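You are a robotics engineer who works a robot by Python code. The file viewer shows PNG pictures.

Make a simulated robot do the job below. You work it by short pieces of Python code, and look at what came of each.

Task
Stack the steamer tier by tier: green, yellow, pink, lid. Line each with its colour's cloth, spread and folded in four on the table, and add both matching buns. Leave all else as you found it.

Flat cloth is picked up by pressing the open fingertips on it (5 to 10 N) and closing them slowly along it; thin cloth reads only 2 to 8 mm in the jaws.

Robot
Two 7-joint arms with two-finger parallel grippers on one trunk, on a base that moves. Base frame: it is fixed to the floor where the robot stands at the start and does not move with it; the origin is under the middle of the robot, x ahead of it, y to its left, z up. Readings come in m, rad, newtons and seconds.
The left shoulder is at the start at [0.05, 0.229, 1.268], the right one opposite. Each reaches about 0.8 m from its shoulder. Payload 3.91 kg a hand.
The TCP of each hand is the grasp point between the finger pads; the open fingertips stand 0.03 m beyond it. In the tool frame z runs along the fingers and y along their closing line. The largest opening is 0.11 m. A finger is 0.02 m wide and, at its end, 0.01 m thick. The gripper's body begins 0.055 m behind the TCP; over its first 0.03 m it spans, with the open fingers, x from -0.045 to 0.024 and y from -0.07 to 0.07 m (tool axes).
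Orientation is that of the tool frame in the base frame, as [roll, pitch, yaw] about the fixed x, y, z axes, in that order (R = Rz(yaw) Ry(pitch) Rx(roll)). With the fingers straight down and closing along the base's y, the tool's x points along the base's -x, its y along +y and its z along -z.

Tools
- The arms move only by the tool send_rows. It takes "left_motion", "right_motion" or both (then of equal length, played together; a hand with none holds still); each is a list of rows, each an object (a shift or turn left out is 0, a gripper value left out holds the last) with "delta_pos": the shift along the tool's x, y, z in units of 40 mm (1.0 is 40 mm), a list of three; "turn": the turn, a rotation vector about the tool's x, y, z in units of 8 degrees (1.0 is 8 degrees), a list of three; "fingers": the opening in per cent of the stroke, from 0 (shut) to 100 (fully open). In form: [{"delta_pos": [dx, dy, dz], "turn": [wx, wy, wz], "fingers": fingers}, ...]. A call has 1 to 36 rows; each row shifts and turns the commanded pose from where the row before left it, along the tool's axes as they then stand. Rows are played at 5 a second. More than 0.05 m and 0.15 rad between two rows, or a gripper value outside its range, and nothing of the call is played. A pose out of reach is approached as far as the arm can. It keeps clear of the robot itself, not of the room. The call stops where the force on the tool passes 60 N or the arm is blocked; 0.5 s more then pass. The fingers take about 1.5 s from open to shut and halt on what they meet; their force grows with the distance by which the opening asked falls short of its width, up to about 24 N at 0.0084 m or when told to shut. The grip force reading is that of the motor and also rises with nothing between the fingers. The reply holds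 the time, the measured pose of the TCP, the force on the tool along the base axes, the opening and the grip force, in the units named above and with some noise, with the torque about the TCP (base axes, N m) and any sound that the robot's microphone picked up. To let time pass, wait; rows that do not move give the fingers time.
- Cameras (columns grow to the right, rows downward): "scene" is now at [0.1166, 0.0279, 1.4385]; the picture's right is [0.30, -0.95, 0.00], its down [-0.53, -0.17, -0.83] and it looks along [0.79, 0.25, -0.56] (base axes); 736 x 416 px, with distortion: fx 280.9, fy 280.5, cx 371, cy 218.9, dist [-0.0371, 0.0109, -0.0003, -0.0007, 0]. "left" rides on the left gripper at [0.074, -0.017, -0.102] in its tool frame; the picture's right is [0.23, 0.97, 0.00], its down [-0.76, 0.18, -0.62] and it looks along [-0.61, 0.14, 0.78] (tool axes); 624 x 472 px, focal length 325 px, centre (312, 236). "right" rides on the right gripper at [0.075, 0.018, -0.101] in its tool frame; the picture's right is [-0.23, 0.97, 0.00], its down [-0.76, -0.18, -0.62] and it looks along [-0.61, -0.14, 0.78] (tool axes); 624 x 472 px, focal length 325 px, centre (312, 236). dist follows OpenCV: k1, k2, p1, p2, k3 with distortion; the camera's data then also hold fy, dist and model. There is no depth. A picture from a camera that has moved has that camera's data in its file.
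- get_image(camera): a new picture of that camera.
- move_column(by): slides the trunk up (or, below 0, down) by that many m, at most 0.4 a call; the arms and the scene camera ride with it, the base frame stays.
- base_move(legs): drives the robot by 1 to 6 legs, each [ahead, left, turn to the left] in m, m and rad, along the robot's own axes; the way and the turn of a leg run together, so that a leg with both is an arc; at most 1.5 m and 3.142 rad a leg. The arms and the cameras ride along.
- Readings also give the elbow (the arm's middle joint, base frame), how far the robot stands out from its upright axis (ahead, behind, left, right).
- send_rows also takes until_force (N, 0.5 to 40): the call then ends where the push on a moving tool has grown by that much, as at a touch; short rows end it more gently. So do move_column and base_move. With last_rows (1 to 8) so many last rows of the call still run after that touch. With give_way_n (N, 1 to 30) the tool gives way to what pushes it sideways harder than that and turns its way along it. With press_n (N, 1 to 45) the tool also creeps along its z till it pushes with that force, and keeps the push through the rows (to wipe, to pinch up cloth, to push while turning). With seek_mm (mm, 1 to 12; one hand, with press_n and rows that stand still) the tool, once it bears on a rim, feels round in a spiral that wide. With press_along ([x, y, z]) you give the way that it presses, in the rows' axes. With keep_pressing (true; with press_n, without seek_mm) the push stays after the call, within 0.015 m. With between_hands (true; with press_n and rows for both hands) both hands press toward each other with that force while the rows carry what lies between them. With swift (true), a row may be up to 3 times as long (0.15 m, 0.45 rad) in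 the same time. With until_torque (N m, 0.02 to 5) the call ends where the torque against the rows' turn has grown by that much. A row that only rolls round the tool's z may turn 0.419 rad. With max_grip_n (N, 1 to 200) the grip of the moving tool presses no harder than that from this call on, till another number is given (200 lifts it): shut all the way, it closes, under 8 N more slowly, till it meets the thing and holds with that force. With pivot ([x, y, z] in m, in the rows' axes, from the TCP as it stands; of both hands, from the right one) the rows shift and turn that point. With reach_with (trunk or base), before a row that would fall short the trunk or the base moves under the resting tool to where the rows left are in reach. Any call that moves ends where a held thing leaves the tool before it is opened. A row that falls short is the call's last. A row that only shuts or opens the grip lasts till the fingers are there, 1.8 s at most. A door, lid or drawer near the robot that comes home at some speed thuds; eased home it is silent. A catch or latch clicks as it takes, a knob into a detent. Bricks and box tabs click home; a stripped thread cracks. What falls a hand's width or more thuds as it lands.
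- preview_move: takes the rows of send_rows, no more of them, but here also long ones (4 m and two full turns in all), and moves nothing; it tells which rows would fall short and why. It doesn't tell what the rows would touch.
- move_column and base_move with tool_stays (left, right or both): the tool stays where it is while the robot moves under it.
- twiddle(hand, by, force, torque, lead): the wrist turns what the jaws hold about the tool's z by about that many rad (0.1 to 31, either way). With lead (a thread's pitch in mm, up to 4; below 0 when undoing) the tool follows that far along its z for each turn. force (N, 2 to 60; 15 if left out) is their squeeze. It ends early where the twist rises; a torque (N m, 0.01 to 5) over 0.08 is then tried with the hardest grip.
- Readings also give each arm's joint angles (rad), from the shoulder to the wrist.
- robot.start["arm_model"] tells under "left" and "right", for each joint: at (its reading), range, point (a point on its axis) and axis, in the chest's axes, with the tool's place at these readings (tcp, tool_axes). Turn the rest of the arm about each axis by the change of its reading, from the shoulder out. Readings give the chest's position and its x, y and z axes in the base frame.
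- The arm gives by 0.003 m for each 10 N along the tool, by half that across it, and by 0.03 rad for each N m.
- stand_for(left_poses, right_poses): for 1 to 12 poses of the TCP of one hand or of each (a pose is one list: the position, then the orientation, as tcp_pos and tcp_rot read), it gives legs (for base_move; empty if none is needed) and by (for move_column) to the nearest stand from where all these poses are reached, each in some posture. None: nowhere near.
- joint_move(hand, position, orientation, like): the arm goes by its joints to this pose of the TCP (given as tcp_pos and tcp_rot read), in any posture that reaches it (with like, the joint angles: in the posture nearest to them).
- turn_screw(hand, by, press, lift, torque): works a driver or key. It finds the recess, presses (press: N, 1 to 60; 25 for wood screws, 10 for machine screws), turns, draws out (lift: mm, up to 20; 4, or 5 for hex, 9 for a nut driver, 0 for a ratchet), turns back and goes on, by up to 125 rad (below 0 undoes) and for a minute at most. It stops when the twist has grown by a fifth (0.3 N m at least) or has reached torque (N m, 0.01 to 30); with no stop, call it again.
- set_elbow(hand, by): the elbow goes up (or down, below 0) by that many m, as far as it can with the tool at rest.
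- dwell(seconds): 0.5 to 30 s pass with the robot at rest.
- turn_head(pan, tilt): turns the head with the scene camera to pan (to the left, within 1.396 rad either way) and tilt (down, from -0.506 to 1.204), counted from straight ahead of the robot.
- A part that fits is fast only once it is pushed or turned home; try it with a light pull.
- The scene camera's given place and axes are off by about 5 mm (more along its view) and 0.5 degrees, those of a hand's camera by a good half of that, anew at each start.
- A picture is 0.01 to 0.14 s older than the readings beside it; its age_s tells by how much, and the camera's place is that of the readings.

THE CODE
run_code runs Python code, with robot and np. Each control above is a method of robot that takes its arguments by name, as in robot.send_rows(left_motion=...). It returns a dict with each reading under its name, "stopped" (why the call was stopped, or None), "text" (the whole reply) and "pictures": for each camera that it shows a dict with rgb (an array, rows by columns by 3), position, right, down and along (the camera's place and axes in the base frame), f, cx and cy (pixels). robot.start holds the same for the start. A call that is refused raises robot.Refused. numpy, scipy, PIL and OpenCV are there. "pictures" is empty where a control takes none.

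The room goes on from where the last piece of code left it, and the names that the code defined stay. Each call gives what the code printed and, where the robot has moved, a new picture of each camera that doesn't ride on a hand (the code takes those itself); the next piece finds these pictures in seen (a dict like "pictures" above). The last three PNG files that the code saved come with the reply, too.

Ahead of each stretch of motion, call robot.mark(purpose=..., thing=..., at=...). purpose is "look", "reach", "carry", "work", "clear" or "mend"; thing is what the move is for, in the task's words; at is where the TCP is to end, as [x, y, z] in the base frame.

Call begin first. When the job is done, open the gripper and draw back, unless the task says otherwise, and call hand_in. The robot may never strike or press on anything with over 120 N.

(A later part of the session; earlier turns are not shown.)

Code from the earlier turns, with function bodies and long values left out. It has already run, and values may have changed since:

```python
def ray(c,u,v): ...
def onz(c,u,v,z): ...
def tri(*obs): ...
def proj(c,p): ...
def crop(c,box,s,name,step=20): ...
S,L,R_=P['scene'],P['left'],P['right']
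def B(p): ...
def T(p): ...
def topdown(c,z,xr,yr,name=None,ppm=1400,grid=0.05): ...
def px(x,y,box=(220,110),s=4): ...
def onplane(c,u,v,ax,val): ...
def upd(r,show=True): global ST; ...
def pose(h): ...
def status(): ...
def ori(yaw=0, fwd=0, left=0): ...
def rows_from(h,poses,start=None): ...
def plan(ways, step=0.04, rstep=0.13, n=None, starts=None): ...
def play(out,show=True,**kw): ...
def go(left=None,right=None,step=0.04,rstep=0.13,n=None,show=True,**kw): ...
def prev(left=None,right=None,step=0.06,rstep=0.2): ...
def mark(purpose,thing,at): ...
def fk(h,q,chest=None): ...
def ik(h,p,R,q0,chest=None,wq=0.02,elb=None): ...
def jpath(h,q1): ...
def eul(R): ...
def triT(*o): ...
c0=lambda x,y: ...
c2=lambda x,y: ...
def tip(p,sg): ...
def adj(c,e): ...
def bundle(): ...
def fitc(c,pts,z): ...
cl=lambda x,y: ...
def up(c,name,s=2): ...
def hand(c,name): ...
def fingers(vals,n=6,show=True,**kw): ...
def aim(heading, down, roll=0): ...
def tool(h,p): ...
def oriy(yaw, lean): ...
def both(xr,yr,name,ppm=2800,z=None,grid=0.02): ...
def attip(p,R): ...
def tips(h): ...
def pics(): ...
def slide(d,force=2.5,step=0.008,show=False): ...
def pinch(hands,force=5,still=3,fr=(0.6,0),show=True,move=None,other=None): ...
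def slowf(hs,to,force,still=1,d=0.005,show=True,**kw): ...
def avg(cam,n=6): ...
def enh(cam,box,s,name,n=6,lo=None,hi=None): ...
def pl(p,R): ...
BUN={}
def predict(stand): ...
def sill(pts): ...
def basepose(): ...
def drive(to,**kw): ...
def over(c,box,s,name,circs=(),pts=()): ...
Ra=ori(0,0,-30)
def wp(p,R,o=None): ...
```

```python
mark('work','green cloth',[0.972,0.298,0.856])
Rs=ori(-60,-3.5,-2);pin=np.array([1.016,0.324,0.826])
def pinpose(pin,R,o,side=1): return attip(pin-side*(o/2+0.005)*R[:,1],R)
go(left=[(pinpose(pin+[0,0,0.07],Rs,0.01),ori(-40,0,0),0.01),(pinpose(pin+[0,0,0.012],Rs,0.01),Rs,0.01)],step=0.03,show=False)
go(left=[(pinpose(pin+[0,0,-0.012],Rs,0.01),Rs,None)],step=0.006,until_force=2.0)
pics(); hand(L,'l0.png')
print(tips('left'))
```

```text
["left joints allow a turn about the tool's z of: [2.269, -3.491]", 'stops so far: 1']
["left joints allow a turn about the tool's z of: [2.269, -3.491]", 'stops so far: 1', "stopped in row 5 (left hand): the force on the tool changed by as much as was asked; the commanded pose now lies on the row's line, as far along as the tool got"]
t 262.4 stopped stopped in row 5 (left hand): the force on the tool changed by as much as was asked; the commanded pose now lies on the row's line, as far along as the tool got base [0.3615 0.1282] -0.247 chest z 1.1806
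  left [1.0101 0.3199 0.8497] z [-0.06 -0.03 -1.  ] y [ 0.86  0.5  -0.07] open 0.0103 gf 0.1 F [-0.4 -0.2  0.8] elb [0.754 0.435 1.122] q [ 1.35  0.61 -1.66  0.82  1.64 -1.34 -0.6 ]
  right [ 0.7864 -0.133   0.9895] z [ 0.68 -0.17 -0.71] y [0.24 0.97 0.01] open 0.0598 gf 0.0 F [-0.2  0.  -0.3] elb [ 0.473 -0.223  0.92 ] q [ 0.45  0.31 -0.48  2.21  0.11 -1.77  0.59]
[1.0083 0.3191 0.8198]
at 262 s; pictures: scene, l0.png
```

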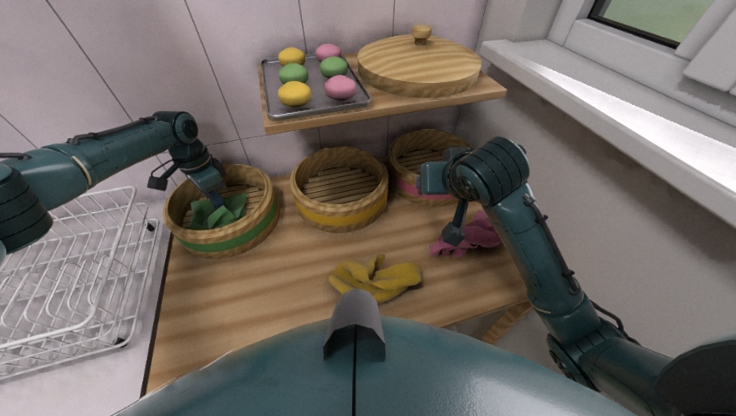

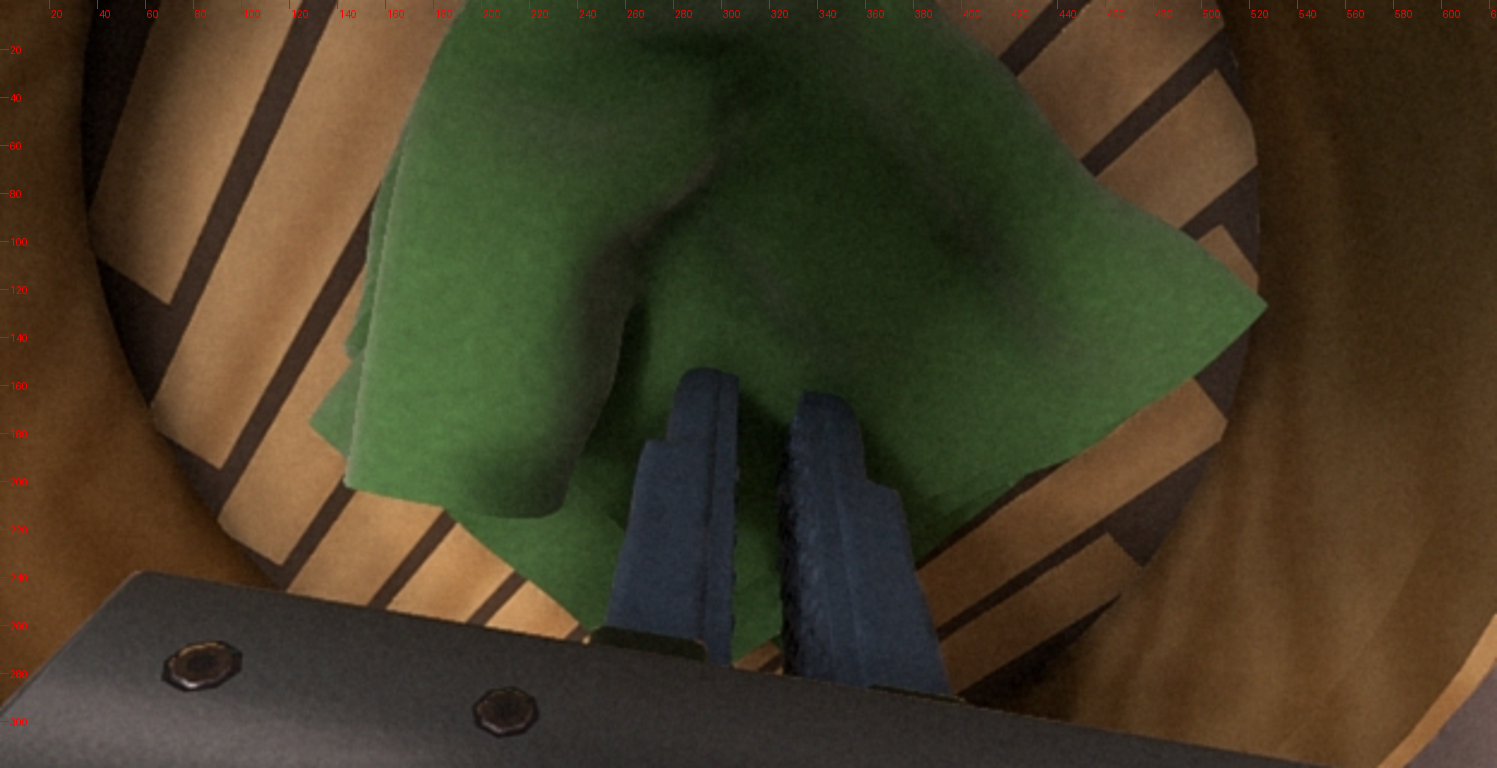

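```python
p0=tips('left')+0.01*Rs[:,1]+[0,0,-0.0006];p1=p0+[0.001,-0.018,0]
n=9
play({'left':[(pinpose(p0+(p1-p0)*min(1,(i+1)/4),Rs,0.01+0.075*(i+1)/n),Rs,0.01+0.075*(i+1)/n) for i in range(n)]})
pics(); hand(L,'l0.png')
mark('clear','green cloth',[0.96,0.28,1.0])
go(left=[(pose('left')[0]+[-0.002,-0.002,0.04],Rs,0.085),([0.965,0.29,0.975],ori(-40,5,-3),0.07)],step=0.03)
pics(); hand(L,'l.png'); crop(S,(130,110,330,280),6,'s.png')
```

```text
["left joints allow a turn about the tool's z of: [2.443, -3.316]", 'stops so far: 1']
t 265.0 stopped None base [0.3615 0.1282] -0.247 chest z 1.1806
  left [0.9775 0.2837 0.8523] z [-0.06 -0.04 -1.  ] y [ 0.86  0.5  -0.07] open 0.0851 gf 0.0 F [-0.4 -0.3  0.6] elb [0.749 0.452 1.124] q [ 1.36  0.67 -1.66  1.07  1.6  -1.32 -0.41]
  right [ 0.7866 -0.1329  0.9897] z [ 0.68 -0.17 -0.71] y [0.24 0.97 0.01] open 0.0598 gf 0.0 F [-0.3  0.1 -0.2] elb [ 0.473 -0.223  0.92 ] q [ 0.45  0.31 -0.48  2.21  0.11 -1.77  0.59]
["left joints allow a turn about the tool's z of: [2.967, -2.793]", 'stops so far: 1']
t 266.7 stopped None base [0.3615 0.1282] -0.247 chest z 1.18
  left [0.9659 0.2897 0.9748] z [ 0.09 -0.05 -0.99] y [0.64 0.76 0.02] open 0.0702 gf 0.1 F [-0.2 -0.2 -0.4] elb [0.729 0.503 1.179] q [ 1.57  0.86 -1.62  1.43  1.55 -1.42  0.11]
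  right [ 0.7867 -0.1329  0.9896] z [ 0.68 -0.17 -0.71] y [0.24 0.97 0.01] open 0.0598 gf 0.0 F [-0.4  0.1 -0.1] elb [ 0.474 -0.224  0.92 ] q [ 0.45  0.31 -0.48  2.21  0.12 -1.78  0.59]
at 267 s; pictures: scene, l0.png, l.png, s.png
```

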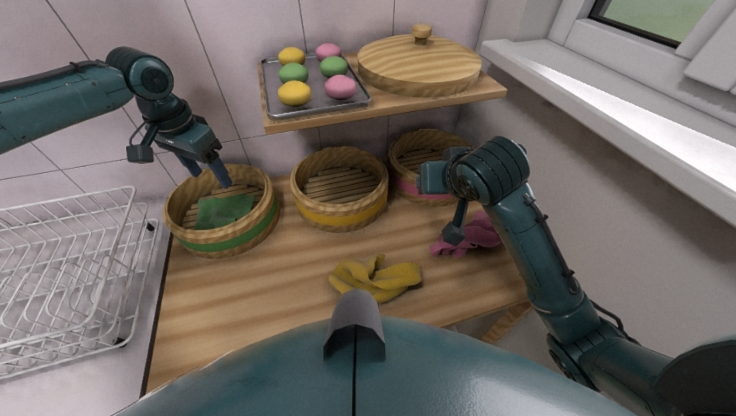

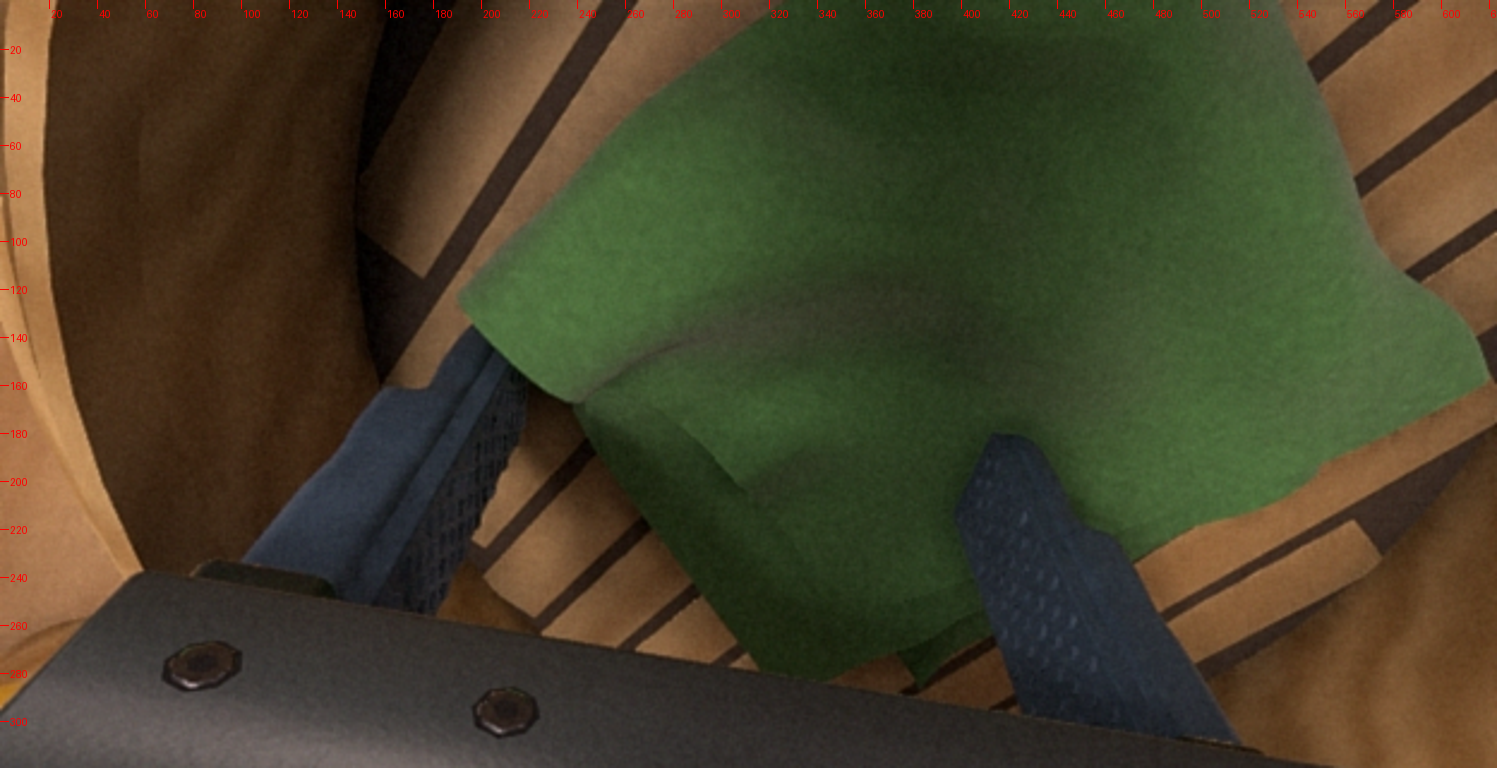

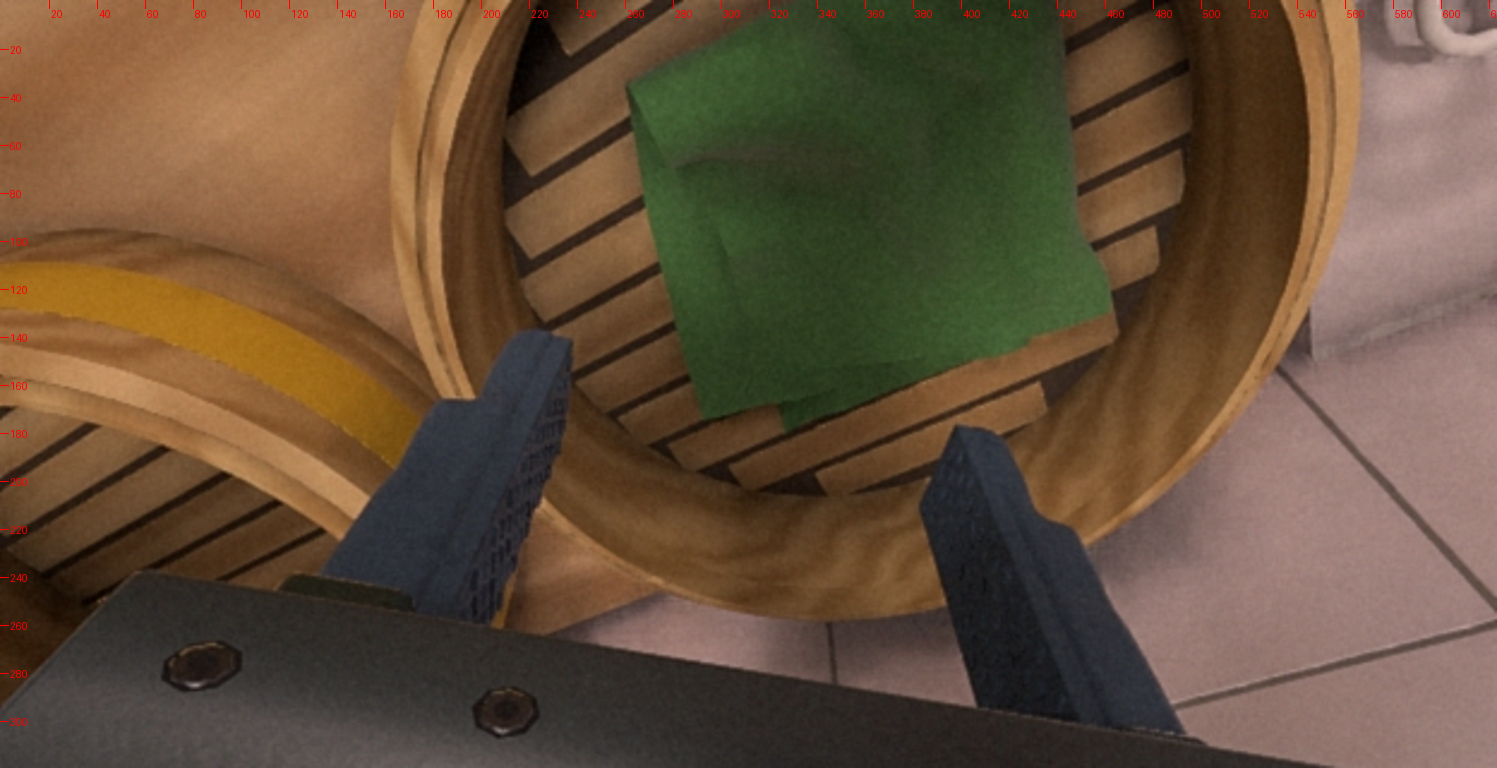

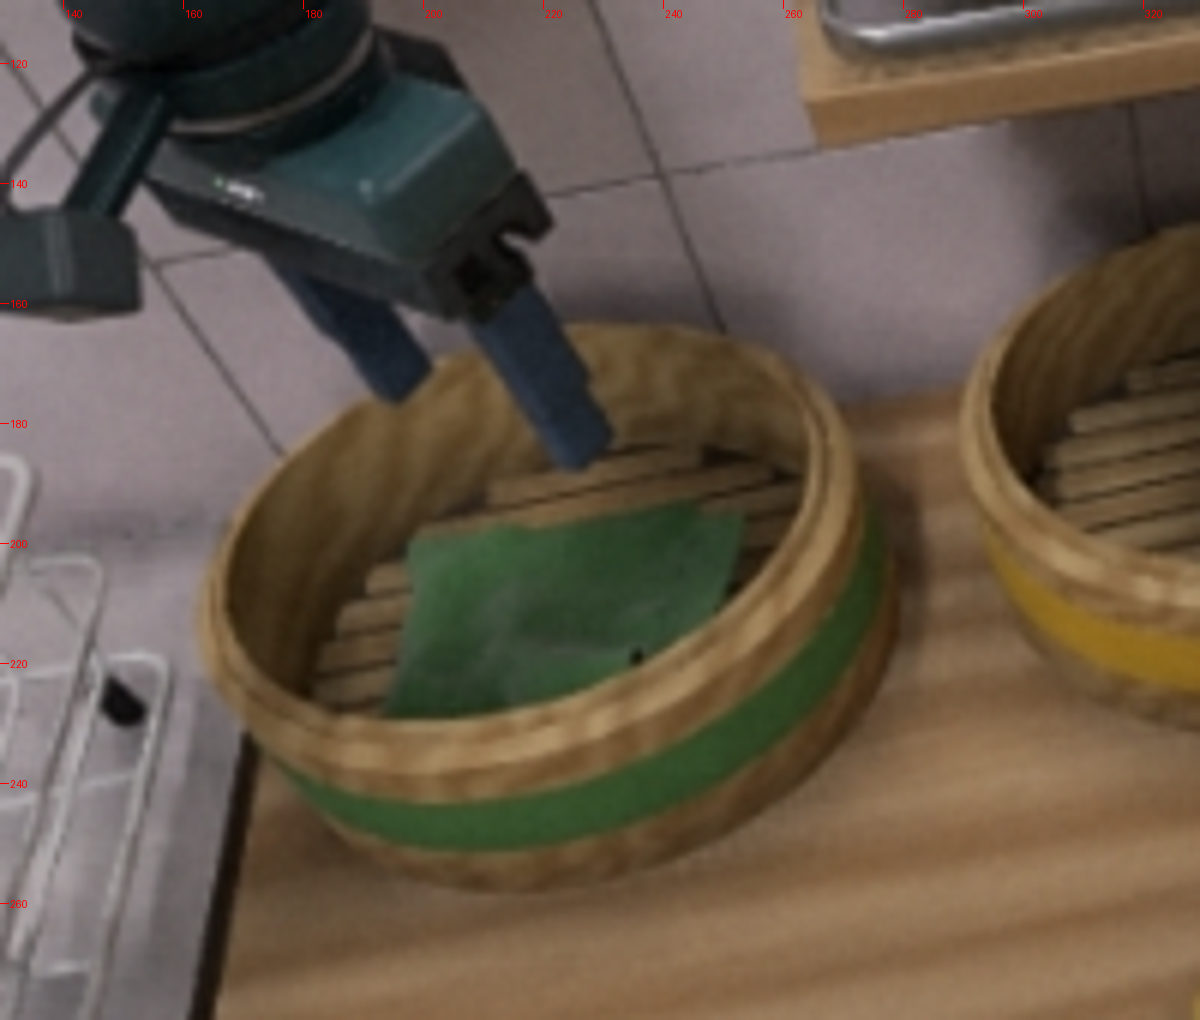

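```python
def bunpose(b,R,deep=0.012): return np.array(b)-(0.03-deep)*R[:,2]
Rb=oriy(-35,20);pb=bunpose(BUN['gl'],Rb)
mark('reach','green bun',pb)
w=[([0.955,0.28,1.12],oriy(-38,12),0.066),([0.955,0.22,1.205],oriy(-35,18),0.066),(pb-0.06*Rb[:,2],Rb,0.066)]
prev(left=w+[(pb,Rb,0.066)])
go(left=w)
pics(); hand(L,'l.png'); over(L,(150,0,500,300),3.5,'l.png',[(*BUN[k],0.026,'red') for k in BUN])
```

```text
every row is in reach
["left joints allow a turn about the tool's z of: [3.316, -2.618]", 'stops so far: 1']
t 269.4 stopped None base [0.3615 0.1282] -0.247 chest z 1.1814
  left [0.9716 0.0972 1.1915] z [ 0.27 -0.19 -0.94] y [0.57 0.82 0.  ] open 0.0662 gf 0.1 F [-0.1  0.  -0.2] elb [0.758 0.368 1.277] q [ 1.9   0.39 -1.5   1.14  1.63 -1.57  0.41]
  right [ 0.7867 -0.1328  0.9896] z [ 0.68 -0.17 -0.71] y [0.24 0.97 0.01] open 0.0598 gf 0.0 F [-0.2 -0.1 -0.4] elb [ 0.473 -0.223  0.921] q [ 0.45  0.31 -0.49  2.21  0.11 -1.77  0.59]
at 269 s; pictures: scene, l.png
```

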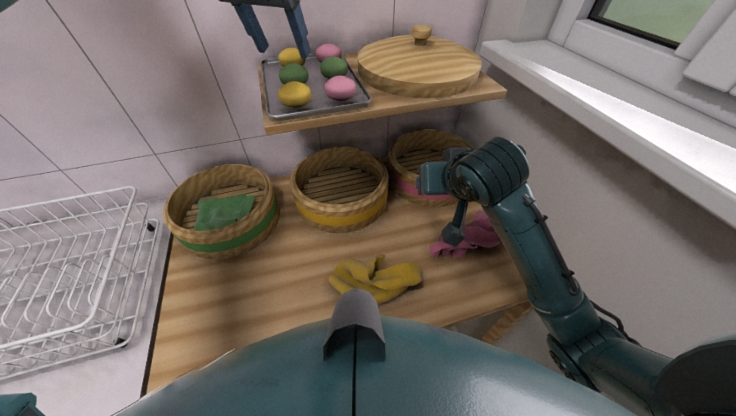

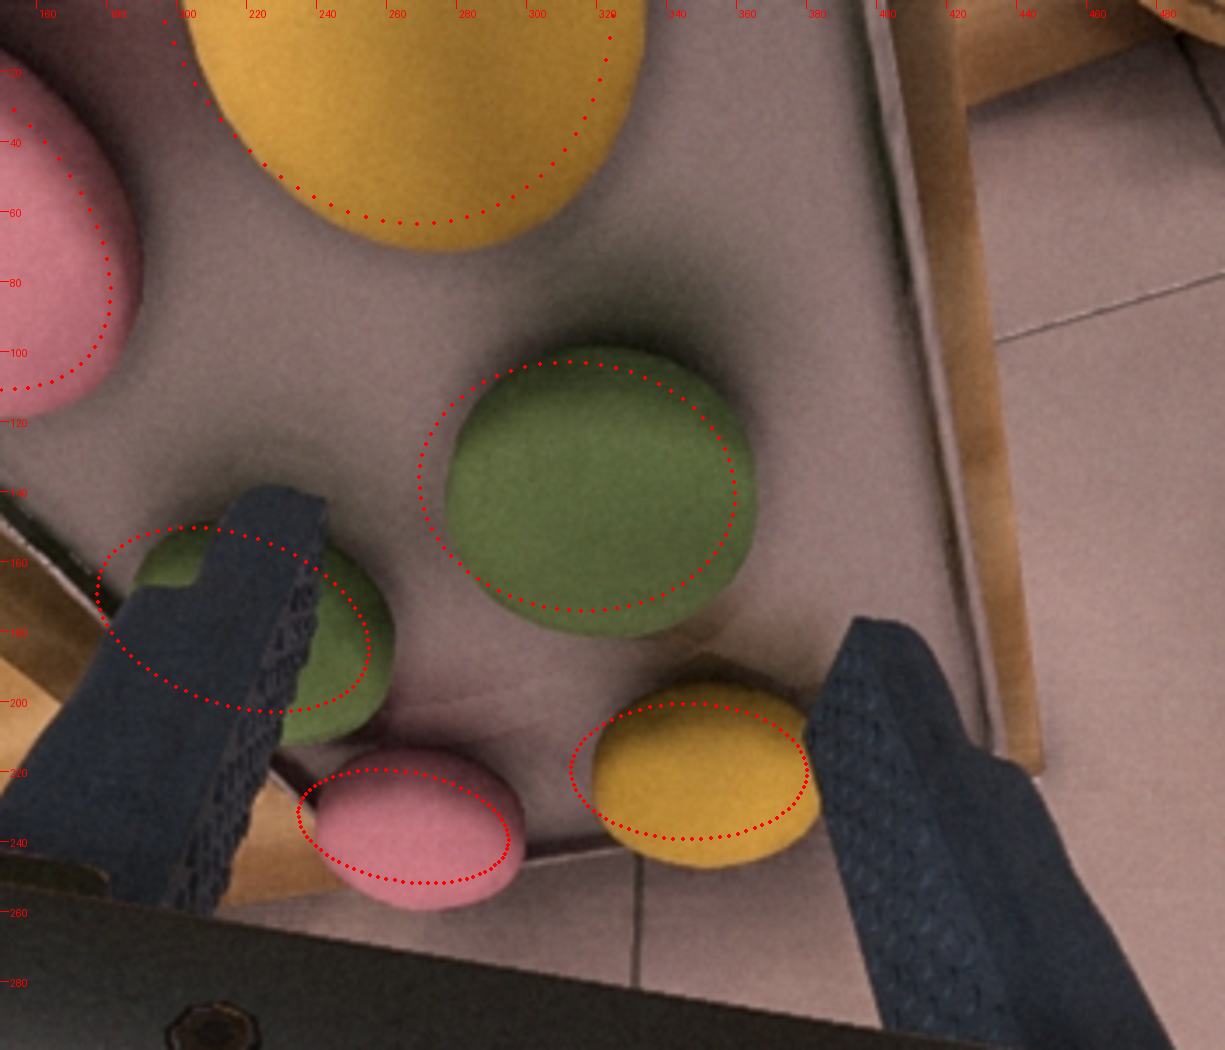

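```python
m={'gl':(321.3,139.5),'yf':(351.3,220.5),'pf':(269.3,236)}
for k,uv in m.items(): print(k,T(onz(L,*uv,1.119)).round(4),BUN[k])
db=T(onz(L,*m['gl'],1.119))-BUN['gl'];db[2]=-0.001;print(db)
pb=bunpose(BUN['gl']+db,Rb)
go(left=[(pb-0.03*Rb[:,2],Rb,0.066),(pb,Rb,0.066)],step=0.02,show=False)
def grip(h,f=8,n=2):
    r=upd(robot.send_rows(**{h+'_motion':[{'fingers':0}]*n},max_grip_n=f));return r
grip('left',8,1)
pics(); hand(L,'l.png')
```

```text
gl [0.9933 0.0874 1.119 ] [0.993  0.0832 1.1204]
yf [1.0755 0.081  1.119 ] [1.0747 0.077  1.1198]
pf [1.0777 0.0071 1.119 ] [1.0776 0.0029 1.1193]
[ 0.0003  0.0042 -0.001 ]
["left joints allow a turn about the tool's z of: [3.316, -2.618]", 'stops so far: 1']
t 272.7 stopped None base [0.3615 0.1282] -0.247 chest z 1.1814
  left [0.9891 0.0909 1.1369] z [ 0.28 -0.2  -0.94] y [0.57 0.82 0.  ] open 0.0466 gf 5.6 F [-0.1  0.1  0.2] elb [0.766 0.368 1.248] q [ 1.8   0.39 -1.51  1.15  1.56 -1.46  0.4 ]
  right [ 0.7867 -0.1329  0.9896] z [ 0.68 -0.17 -0.71] y [0.24 0.97 0.01] open 0.0598 gf 0.1 F [-0.2 -0.2 -0.1] elb [ 0.473 -0.223  0.921] q [ 0.45  0.31 -0.48  2.21  0.11 -1.77  0.59]
at 273 s; pictures: scene, l.png
```

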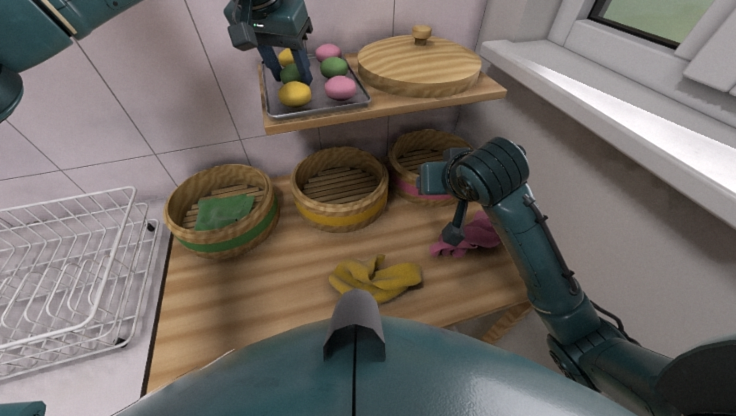

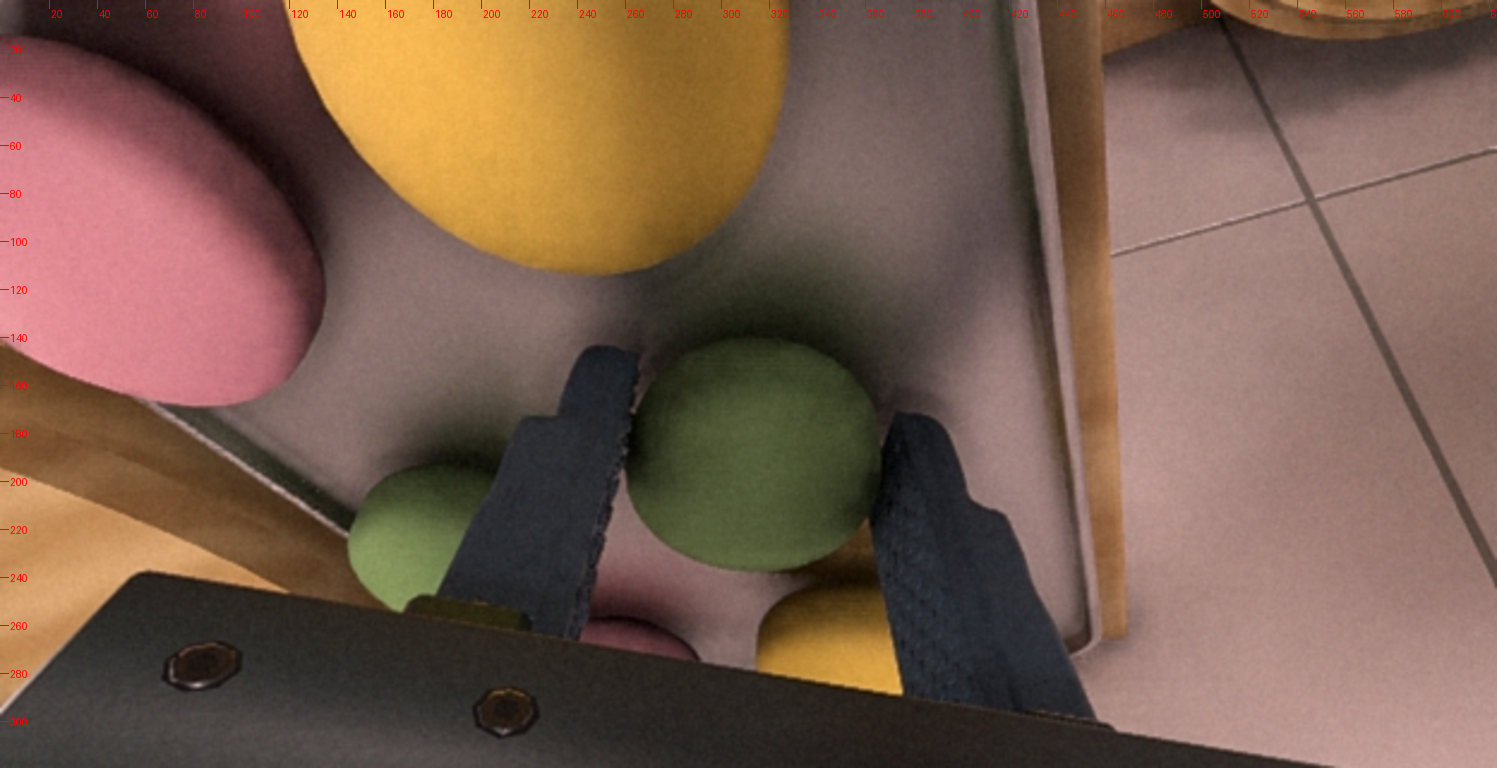

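```python
Rp=oriy(-20,14);tb=np.array([1.019,0.307,0.842]);pp=bunpose(tb,Rp)
mark('carry','green bun',pp)
p=pose('left')[0]
go(left=[(p+[-0.004,0.003,0.04],Rb,None),([0.985,0.16,1.195],Rb,None),([0.995,0.28,1.15],oriy(-28,17),None),(pp+[0,0,0.10],Rp,None),(pp+[0,0,0.012],Rp,None)],show=True)
pics(); hand(L,'l0.png')
go(left=[(pp+[0,0,-0.008],Rp,None)],step=0.006,until_force=1.0)
pics(); hand(L,'l.png')
```

```text
["left joints allow a turn about the tool's z of: [3.316, -2.618]", 'stops so far: 1']
t 276.2 stopped None base [0.3615 0.1282] -0.247 chest z 1.1815
  left [1.0152 0.3079 0.8709] z [ 0.23 -0.08 -0.97] y [ 0.34  0.94 -0.  ] open 0.0409 gf 6.6 F [ 0.   0.1 -0.4] elb [0.734 0.489 1.136] q [ 1.38  0.8  -1.67  1.22  1.44 -1.07  0.35]
  right [ 0.7866 -0.1328  0.9895] z [ 0.68 -0.17 -0.71] y [0.24 0.97 0.01] open 0.0598 gf 0.1 F [-0.1  0.  -0.2] elb [ 0.473 -0.223  0.921] q [ 0.45  0.31 -0.48  2.21  0.11 -1.77  0.59]
["left joints allow a turn about the tool's z of: [3.316, -2.618]", 'stops so far: 1', "stopped in row 5 (left hand): the force on the tool changed by as much as was asked; the commanded pose now lies on the row's line, as far along as the tool got"]
t 277.8 stopped stopped in row 5 (left hand): the force on the tool changed by as much as was asked; the commanded pose now lies on the row's line, as far along as the tool got base [0.3615 0.1282] -0.247 chest z 1.1815
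  left [1.0152 0.3084 0.857 ] z [ 0.23 -0.08 -0.97] y [ 0.34  0.94 -0.  ] open 0.0406 gf 6.1 F [-0.2 -0.1  0.3] elb [0.734 0.485 1.129] q [ 1.35  0.79 -1.67  1.19  1.43 -1.05  0.35]
  right [ 0.7865 -0.1329  0.9896] z [ 0.68 -0.17 -0.71] y [0.24 0.97 0.01] open 0.0598 gf 0.1 F [-0.2  0.  -0.4] elb [ 0.473 -0.223  0.921] q [ 0.45  0.31 -0.48  2.21  0.11 -1.77  0.59]
at 278 s; pictures: scene, l0.png, l.png
```

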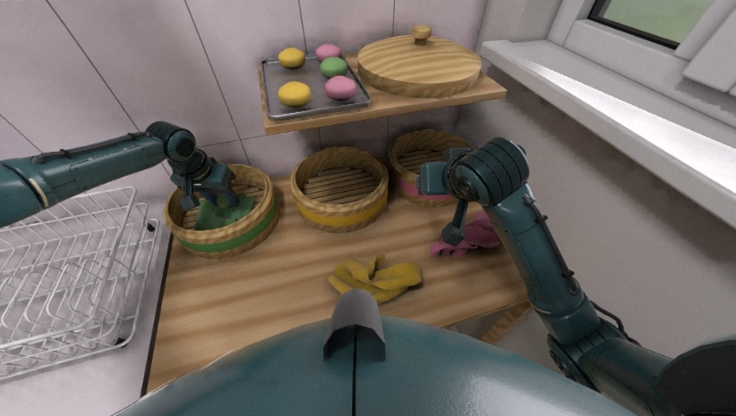

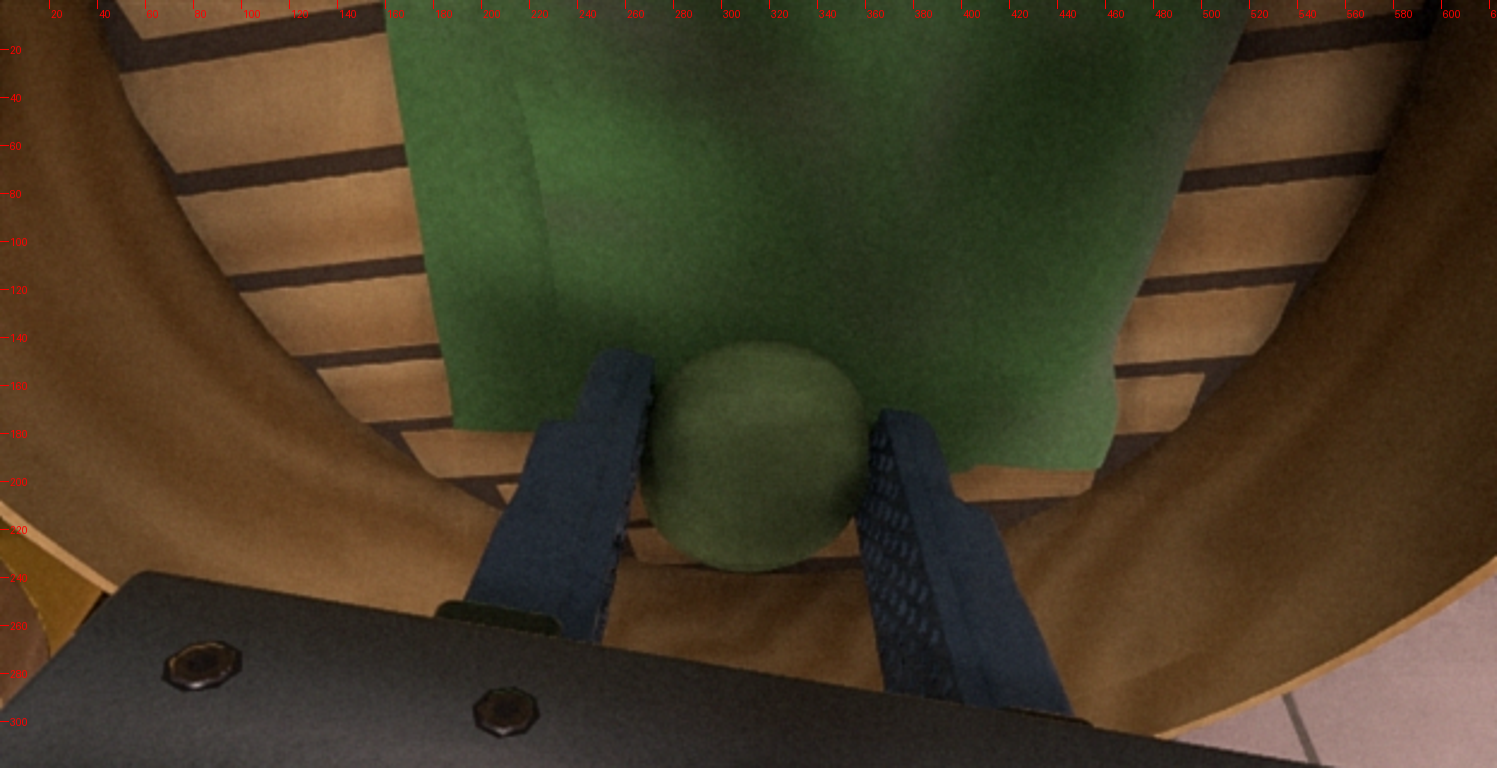

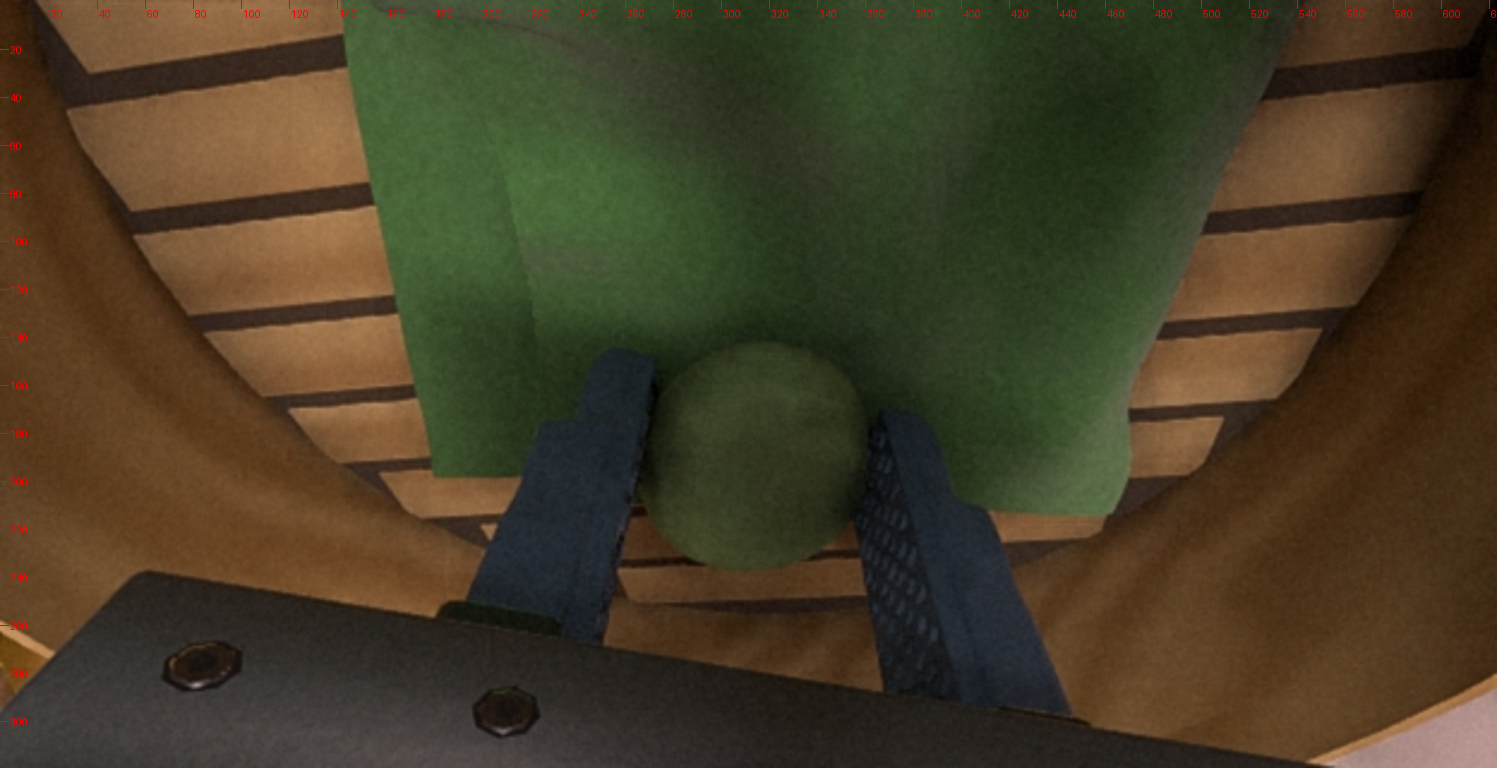

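```python
mark('clear','green bun',[1.0,0.3,0.98])
go(left=[(None,None,0.064)],n=1,show=False)
p=pose('left')[0]
go(left=[(p-0.04*Rp[:,2],Rp,0.064),([0.985,0.30,0.97],oriy(-24,16),0.064)],show=True)
pics(); hand(L,'l.png'); over(L,(150,0,500,300),3.5,'l.png',[(1.019,0.307,0.84,0.026,'red')]); crop(S,(130,110,330,280),6,'s.png')
```

```text
['left_mean force: [0.0, -0.15, 0.06]', 'right_mean force: [-0.17, -0.11, -0.33]', "left joints allow a turn about the tool's z of: [3.316, -2.618]", 'stops so far: 1']
["left joints allow a turn about the tool's z of: [3.316, -2.618]", 'stops so far: 1']
t 279.6 stopped None base [0.3615 0.1282] -0.247 chest z 1.181
  left [0.9835 0.3004 0.9698] z [ 0.26 -0.11 -0.96] y [0.4  0.92 0.01] open 0.0636 gf 0.1 F [-0.  -0.1  0. ] elb [0.715 0.525 1.175] q [ 1.55  0.94 -1.63  1.51  1.44 -1.24  0.42]
  right [ 0.7867 -0.133   0.9896] z [ 0.68 -0.17 -0.71] y [0.24 0.97 0.01] open 0.0598 gf 0.0 F [-0.1 -0.1 -0.3] elb [ 0.473 -0.223  0.92 ] q [ 0.45  0.31 -0.48  2.21  0.11 -1.77  0.59]
at 280 s; pictures: scene, l.png, s.png
```

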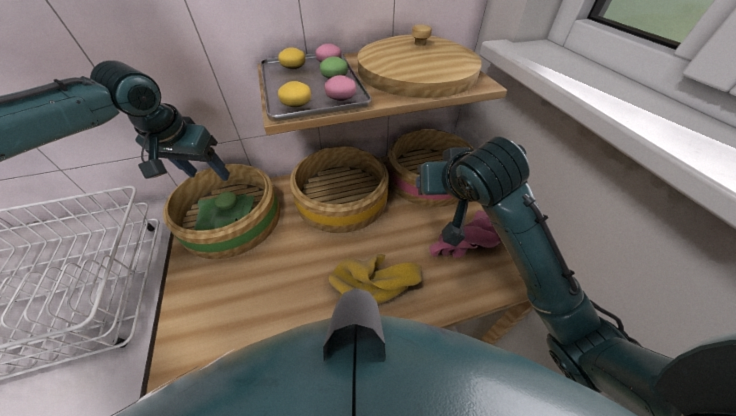

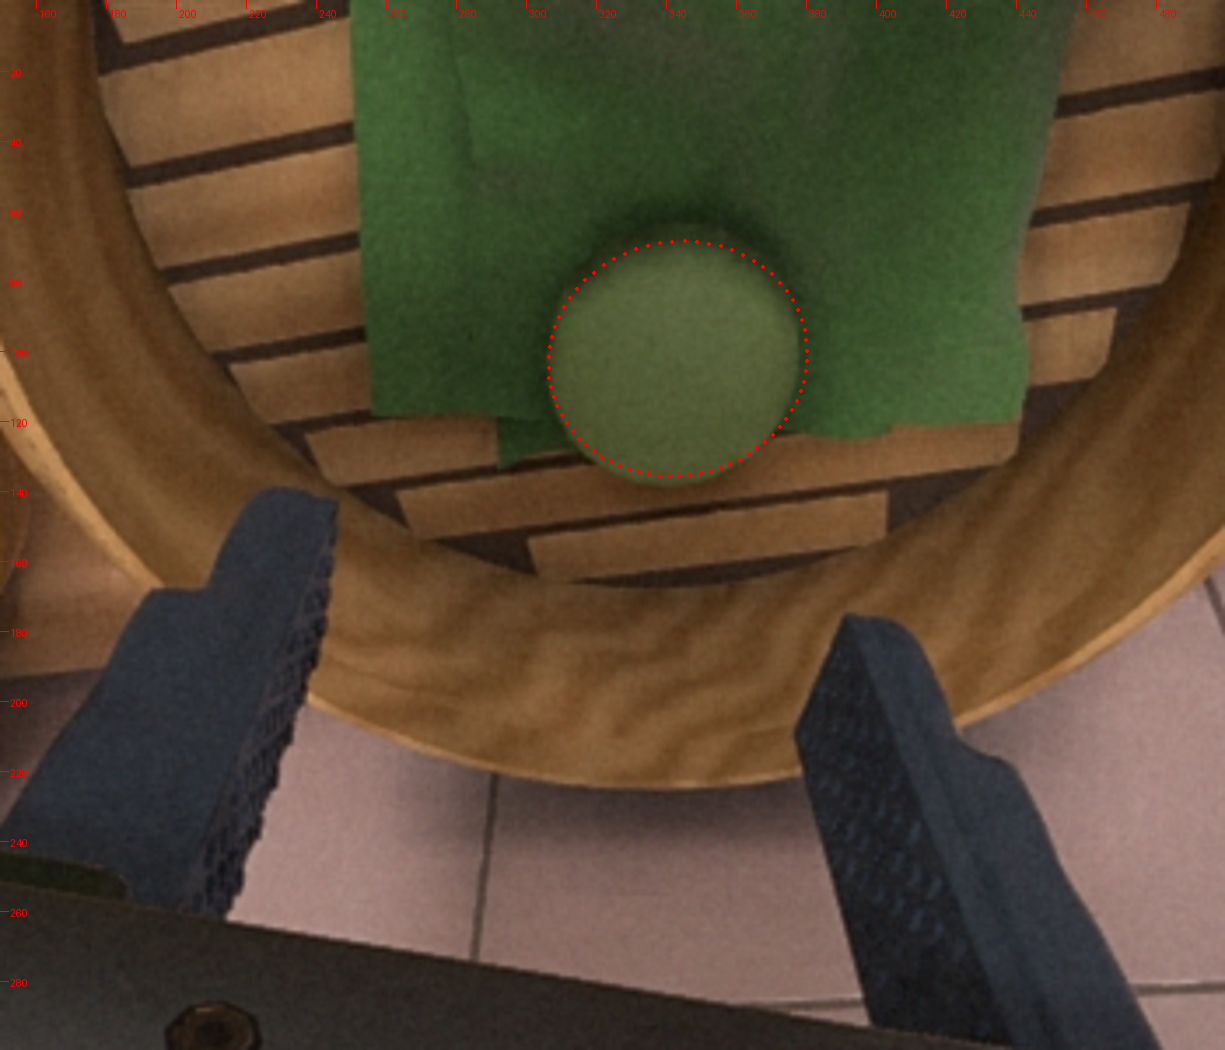

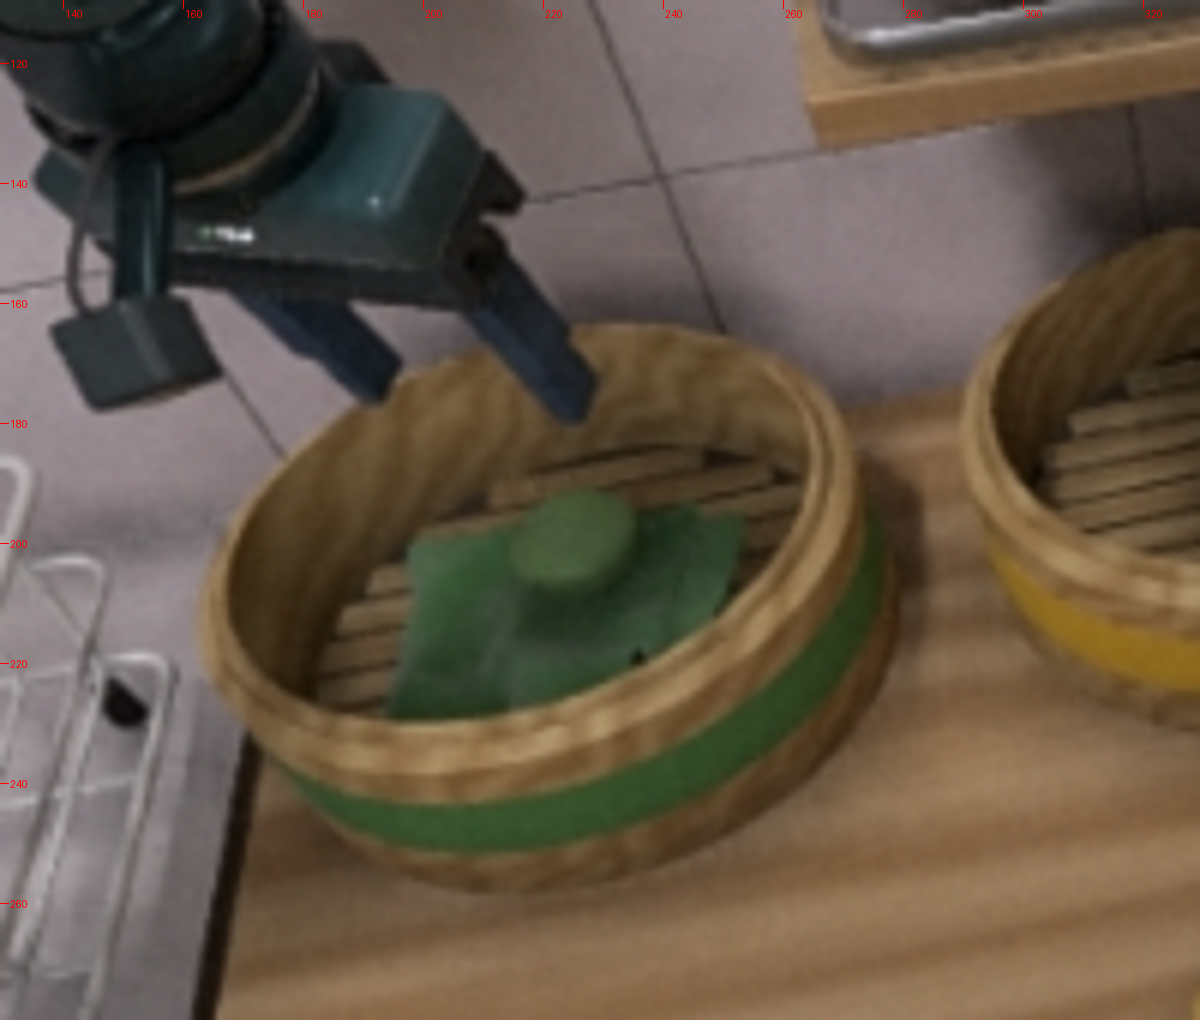

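```python
Rb=oriy(-38,26);pb=bunpose(BUN['gr']+db,Rb,0.010)
mark('reach','green bun',pb)
w=[([0.97,0.28,1.12],oriy(-32,20),0.064),([0.96,0.20,1.205],oriy(-36,24),0.064),(pb-0.06*Rb[:,2],Rb,0.064)]
prev(left=w+[(pb,Rb,0.064)])
go(left=w)
pics(); over(L,(150,0,500,300),3.5,'l.png',[(*(BUN[k]+db),0.026,'red') for k in BUN],[tool('left',[0,s*0.037,0.09]) for s in (-1,1)] if False else [])
```

```text
every row is in reach
["left joints allow a turn about the tool's z of: [3.316, -2.618]", 'stops so far: 1']
t 282.5 stopped None base [0.3615 0.1282] -0.247 chest z 1.1815
  left [0.9749 0.0339 1.1912] z [ 0.34 -0.28 -0.9 ] y [ 0.62  0.78 -0.01] open 0.0636 gf 0.1 F [-0.3  0.4 -0.4] elb [0.76  0.332 1.274] q [ 1.87  0.27 -1.48  1.07  1.58 -1.44  0.41]
  right [ 0.7867 -0.1328  0.9897] z [ 0.68 -0.17 -0.71] y [0.24 0.97 0.01] open 0.0598 gf 0.0 F [ 0.   0.2 -0.4] elb [ 0.473 -0.223  0.921] q [ 0.45  0.31 -0.48  2.21  0.11 -1.77  0.59]
at 282 s; pictures: scene, l.png
```

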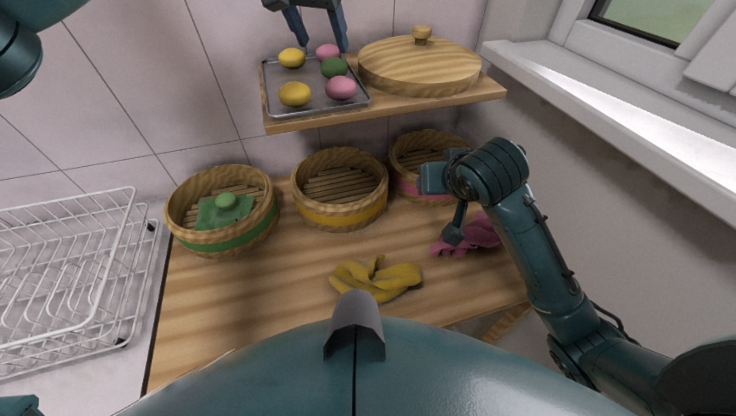

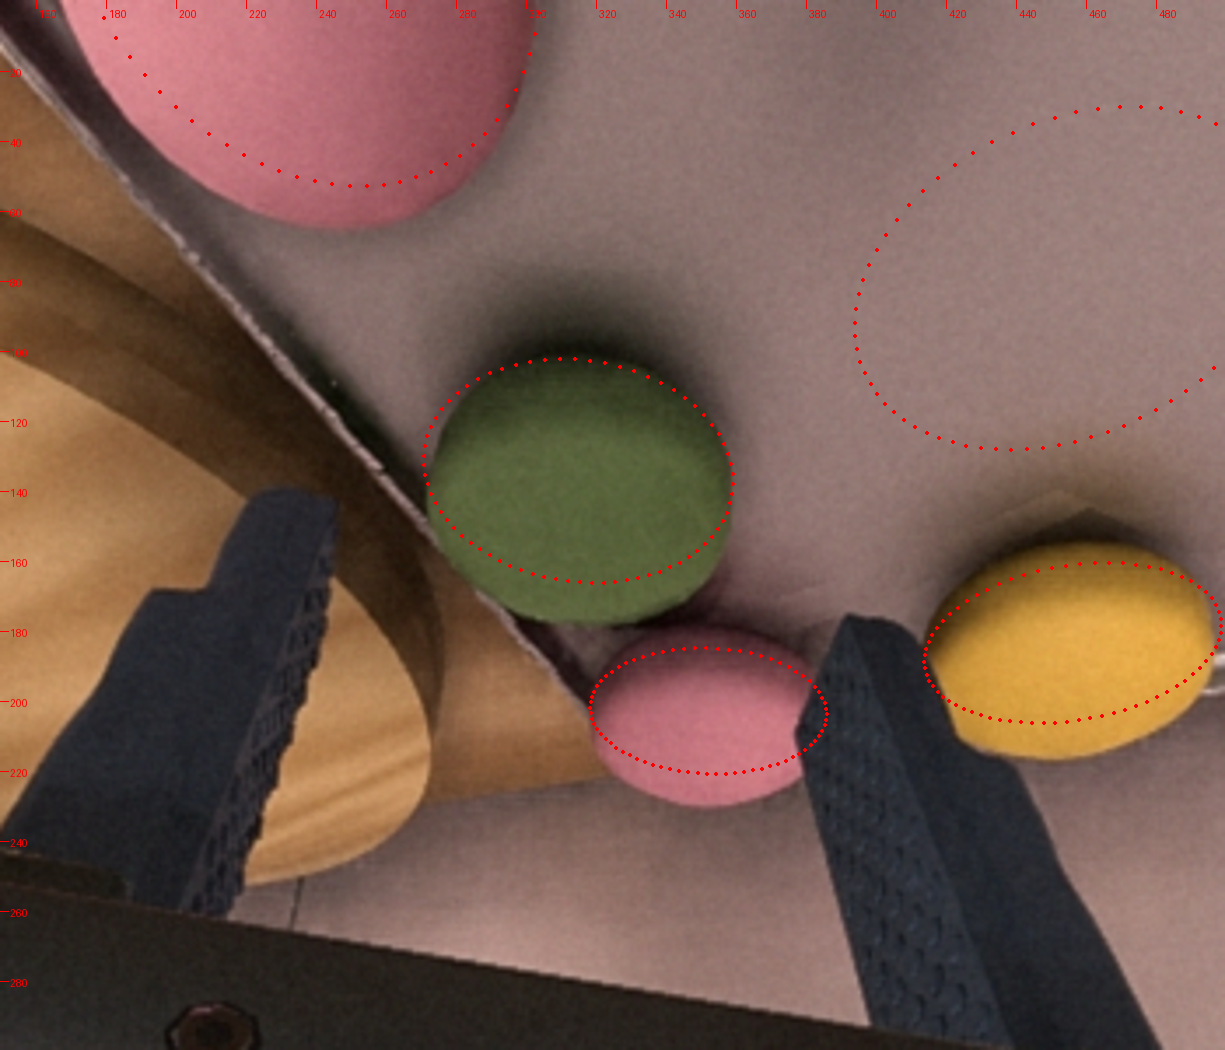

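```python
b=T(onz(L,314.5,139.5,1.119));print(b,BUN['gr']+db, T(onz(L,380-120,135,1.106)),T(onz(L,200,70,1.106)))
pb=bunpose((b+BUN['gr']+db)/2*0+b,Rb,0.010)
go(left=[(pb-0.03*Rb[:,2],Rb,0.064),(pb,Rb,0.064)],step=0.02,show=False)
r=upd(robot.send_rows(left_motion=[{'fingers':0.0435/0.11*100}]*2,max_grip_n=6))
pics(); hand(L,'l.png')
```

```text
[1.003  0.0115 1.119 ] [1.0024 0.0118 1.1184] [ 0.9992 -0.0278  1.106 ] [ 0.9473 -0.0308  1.106 ]
["left joints allow a turn about the tool's z of: [3.316, -2.618]", 'stops so far: 1']
t 285.5 stopped None base [0.3615 0.1282] -0.247 chest z 1.1815
  left [0.9958 0.0165 1.137 ] z [ 0.35 -0.27 -0.9 ] y [0.61 0.79 0.01] open 0.0488 gf 4.0 F [0.2 0.3 0.3] elb [0.767 0.313 1.245] q [ 1.78  0.21 -1.5   1.    1.51 -1.35  0.39]
  right [ 0.7867 -0.1329  0.9896] z [ 0.68 -0.17 -0.71] y [0.24 0.97 0.01] open 0.0598 gf 0.1 F [ 0.   0.  -0.2] elb [ 0.473 -0.223  0.921] q [ 0.45  0.31 -0.48  2.21  0.11 -1.77  0.59]
at 285 s; pictures: scene, l.png
```

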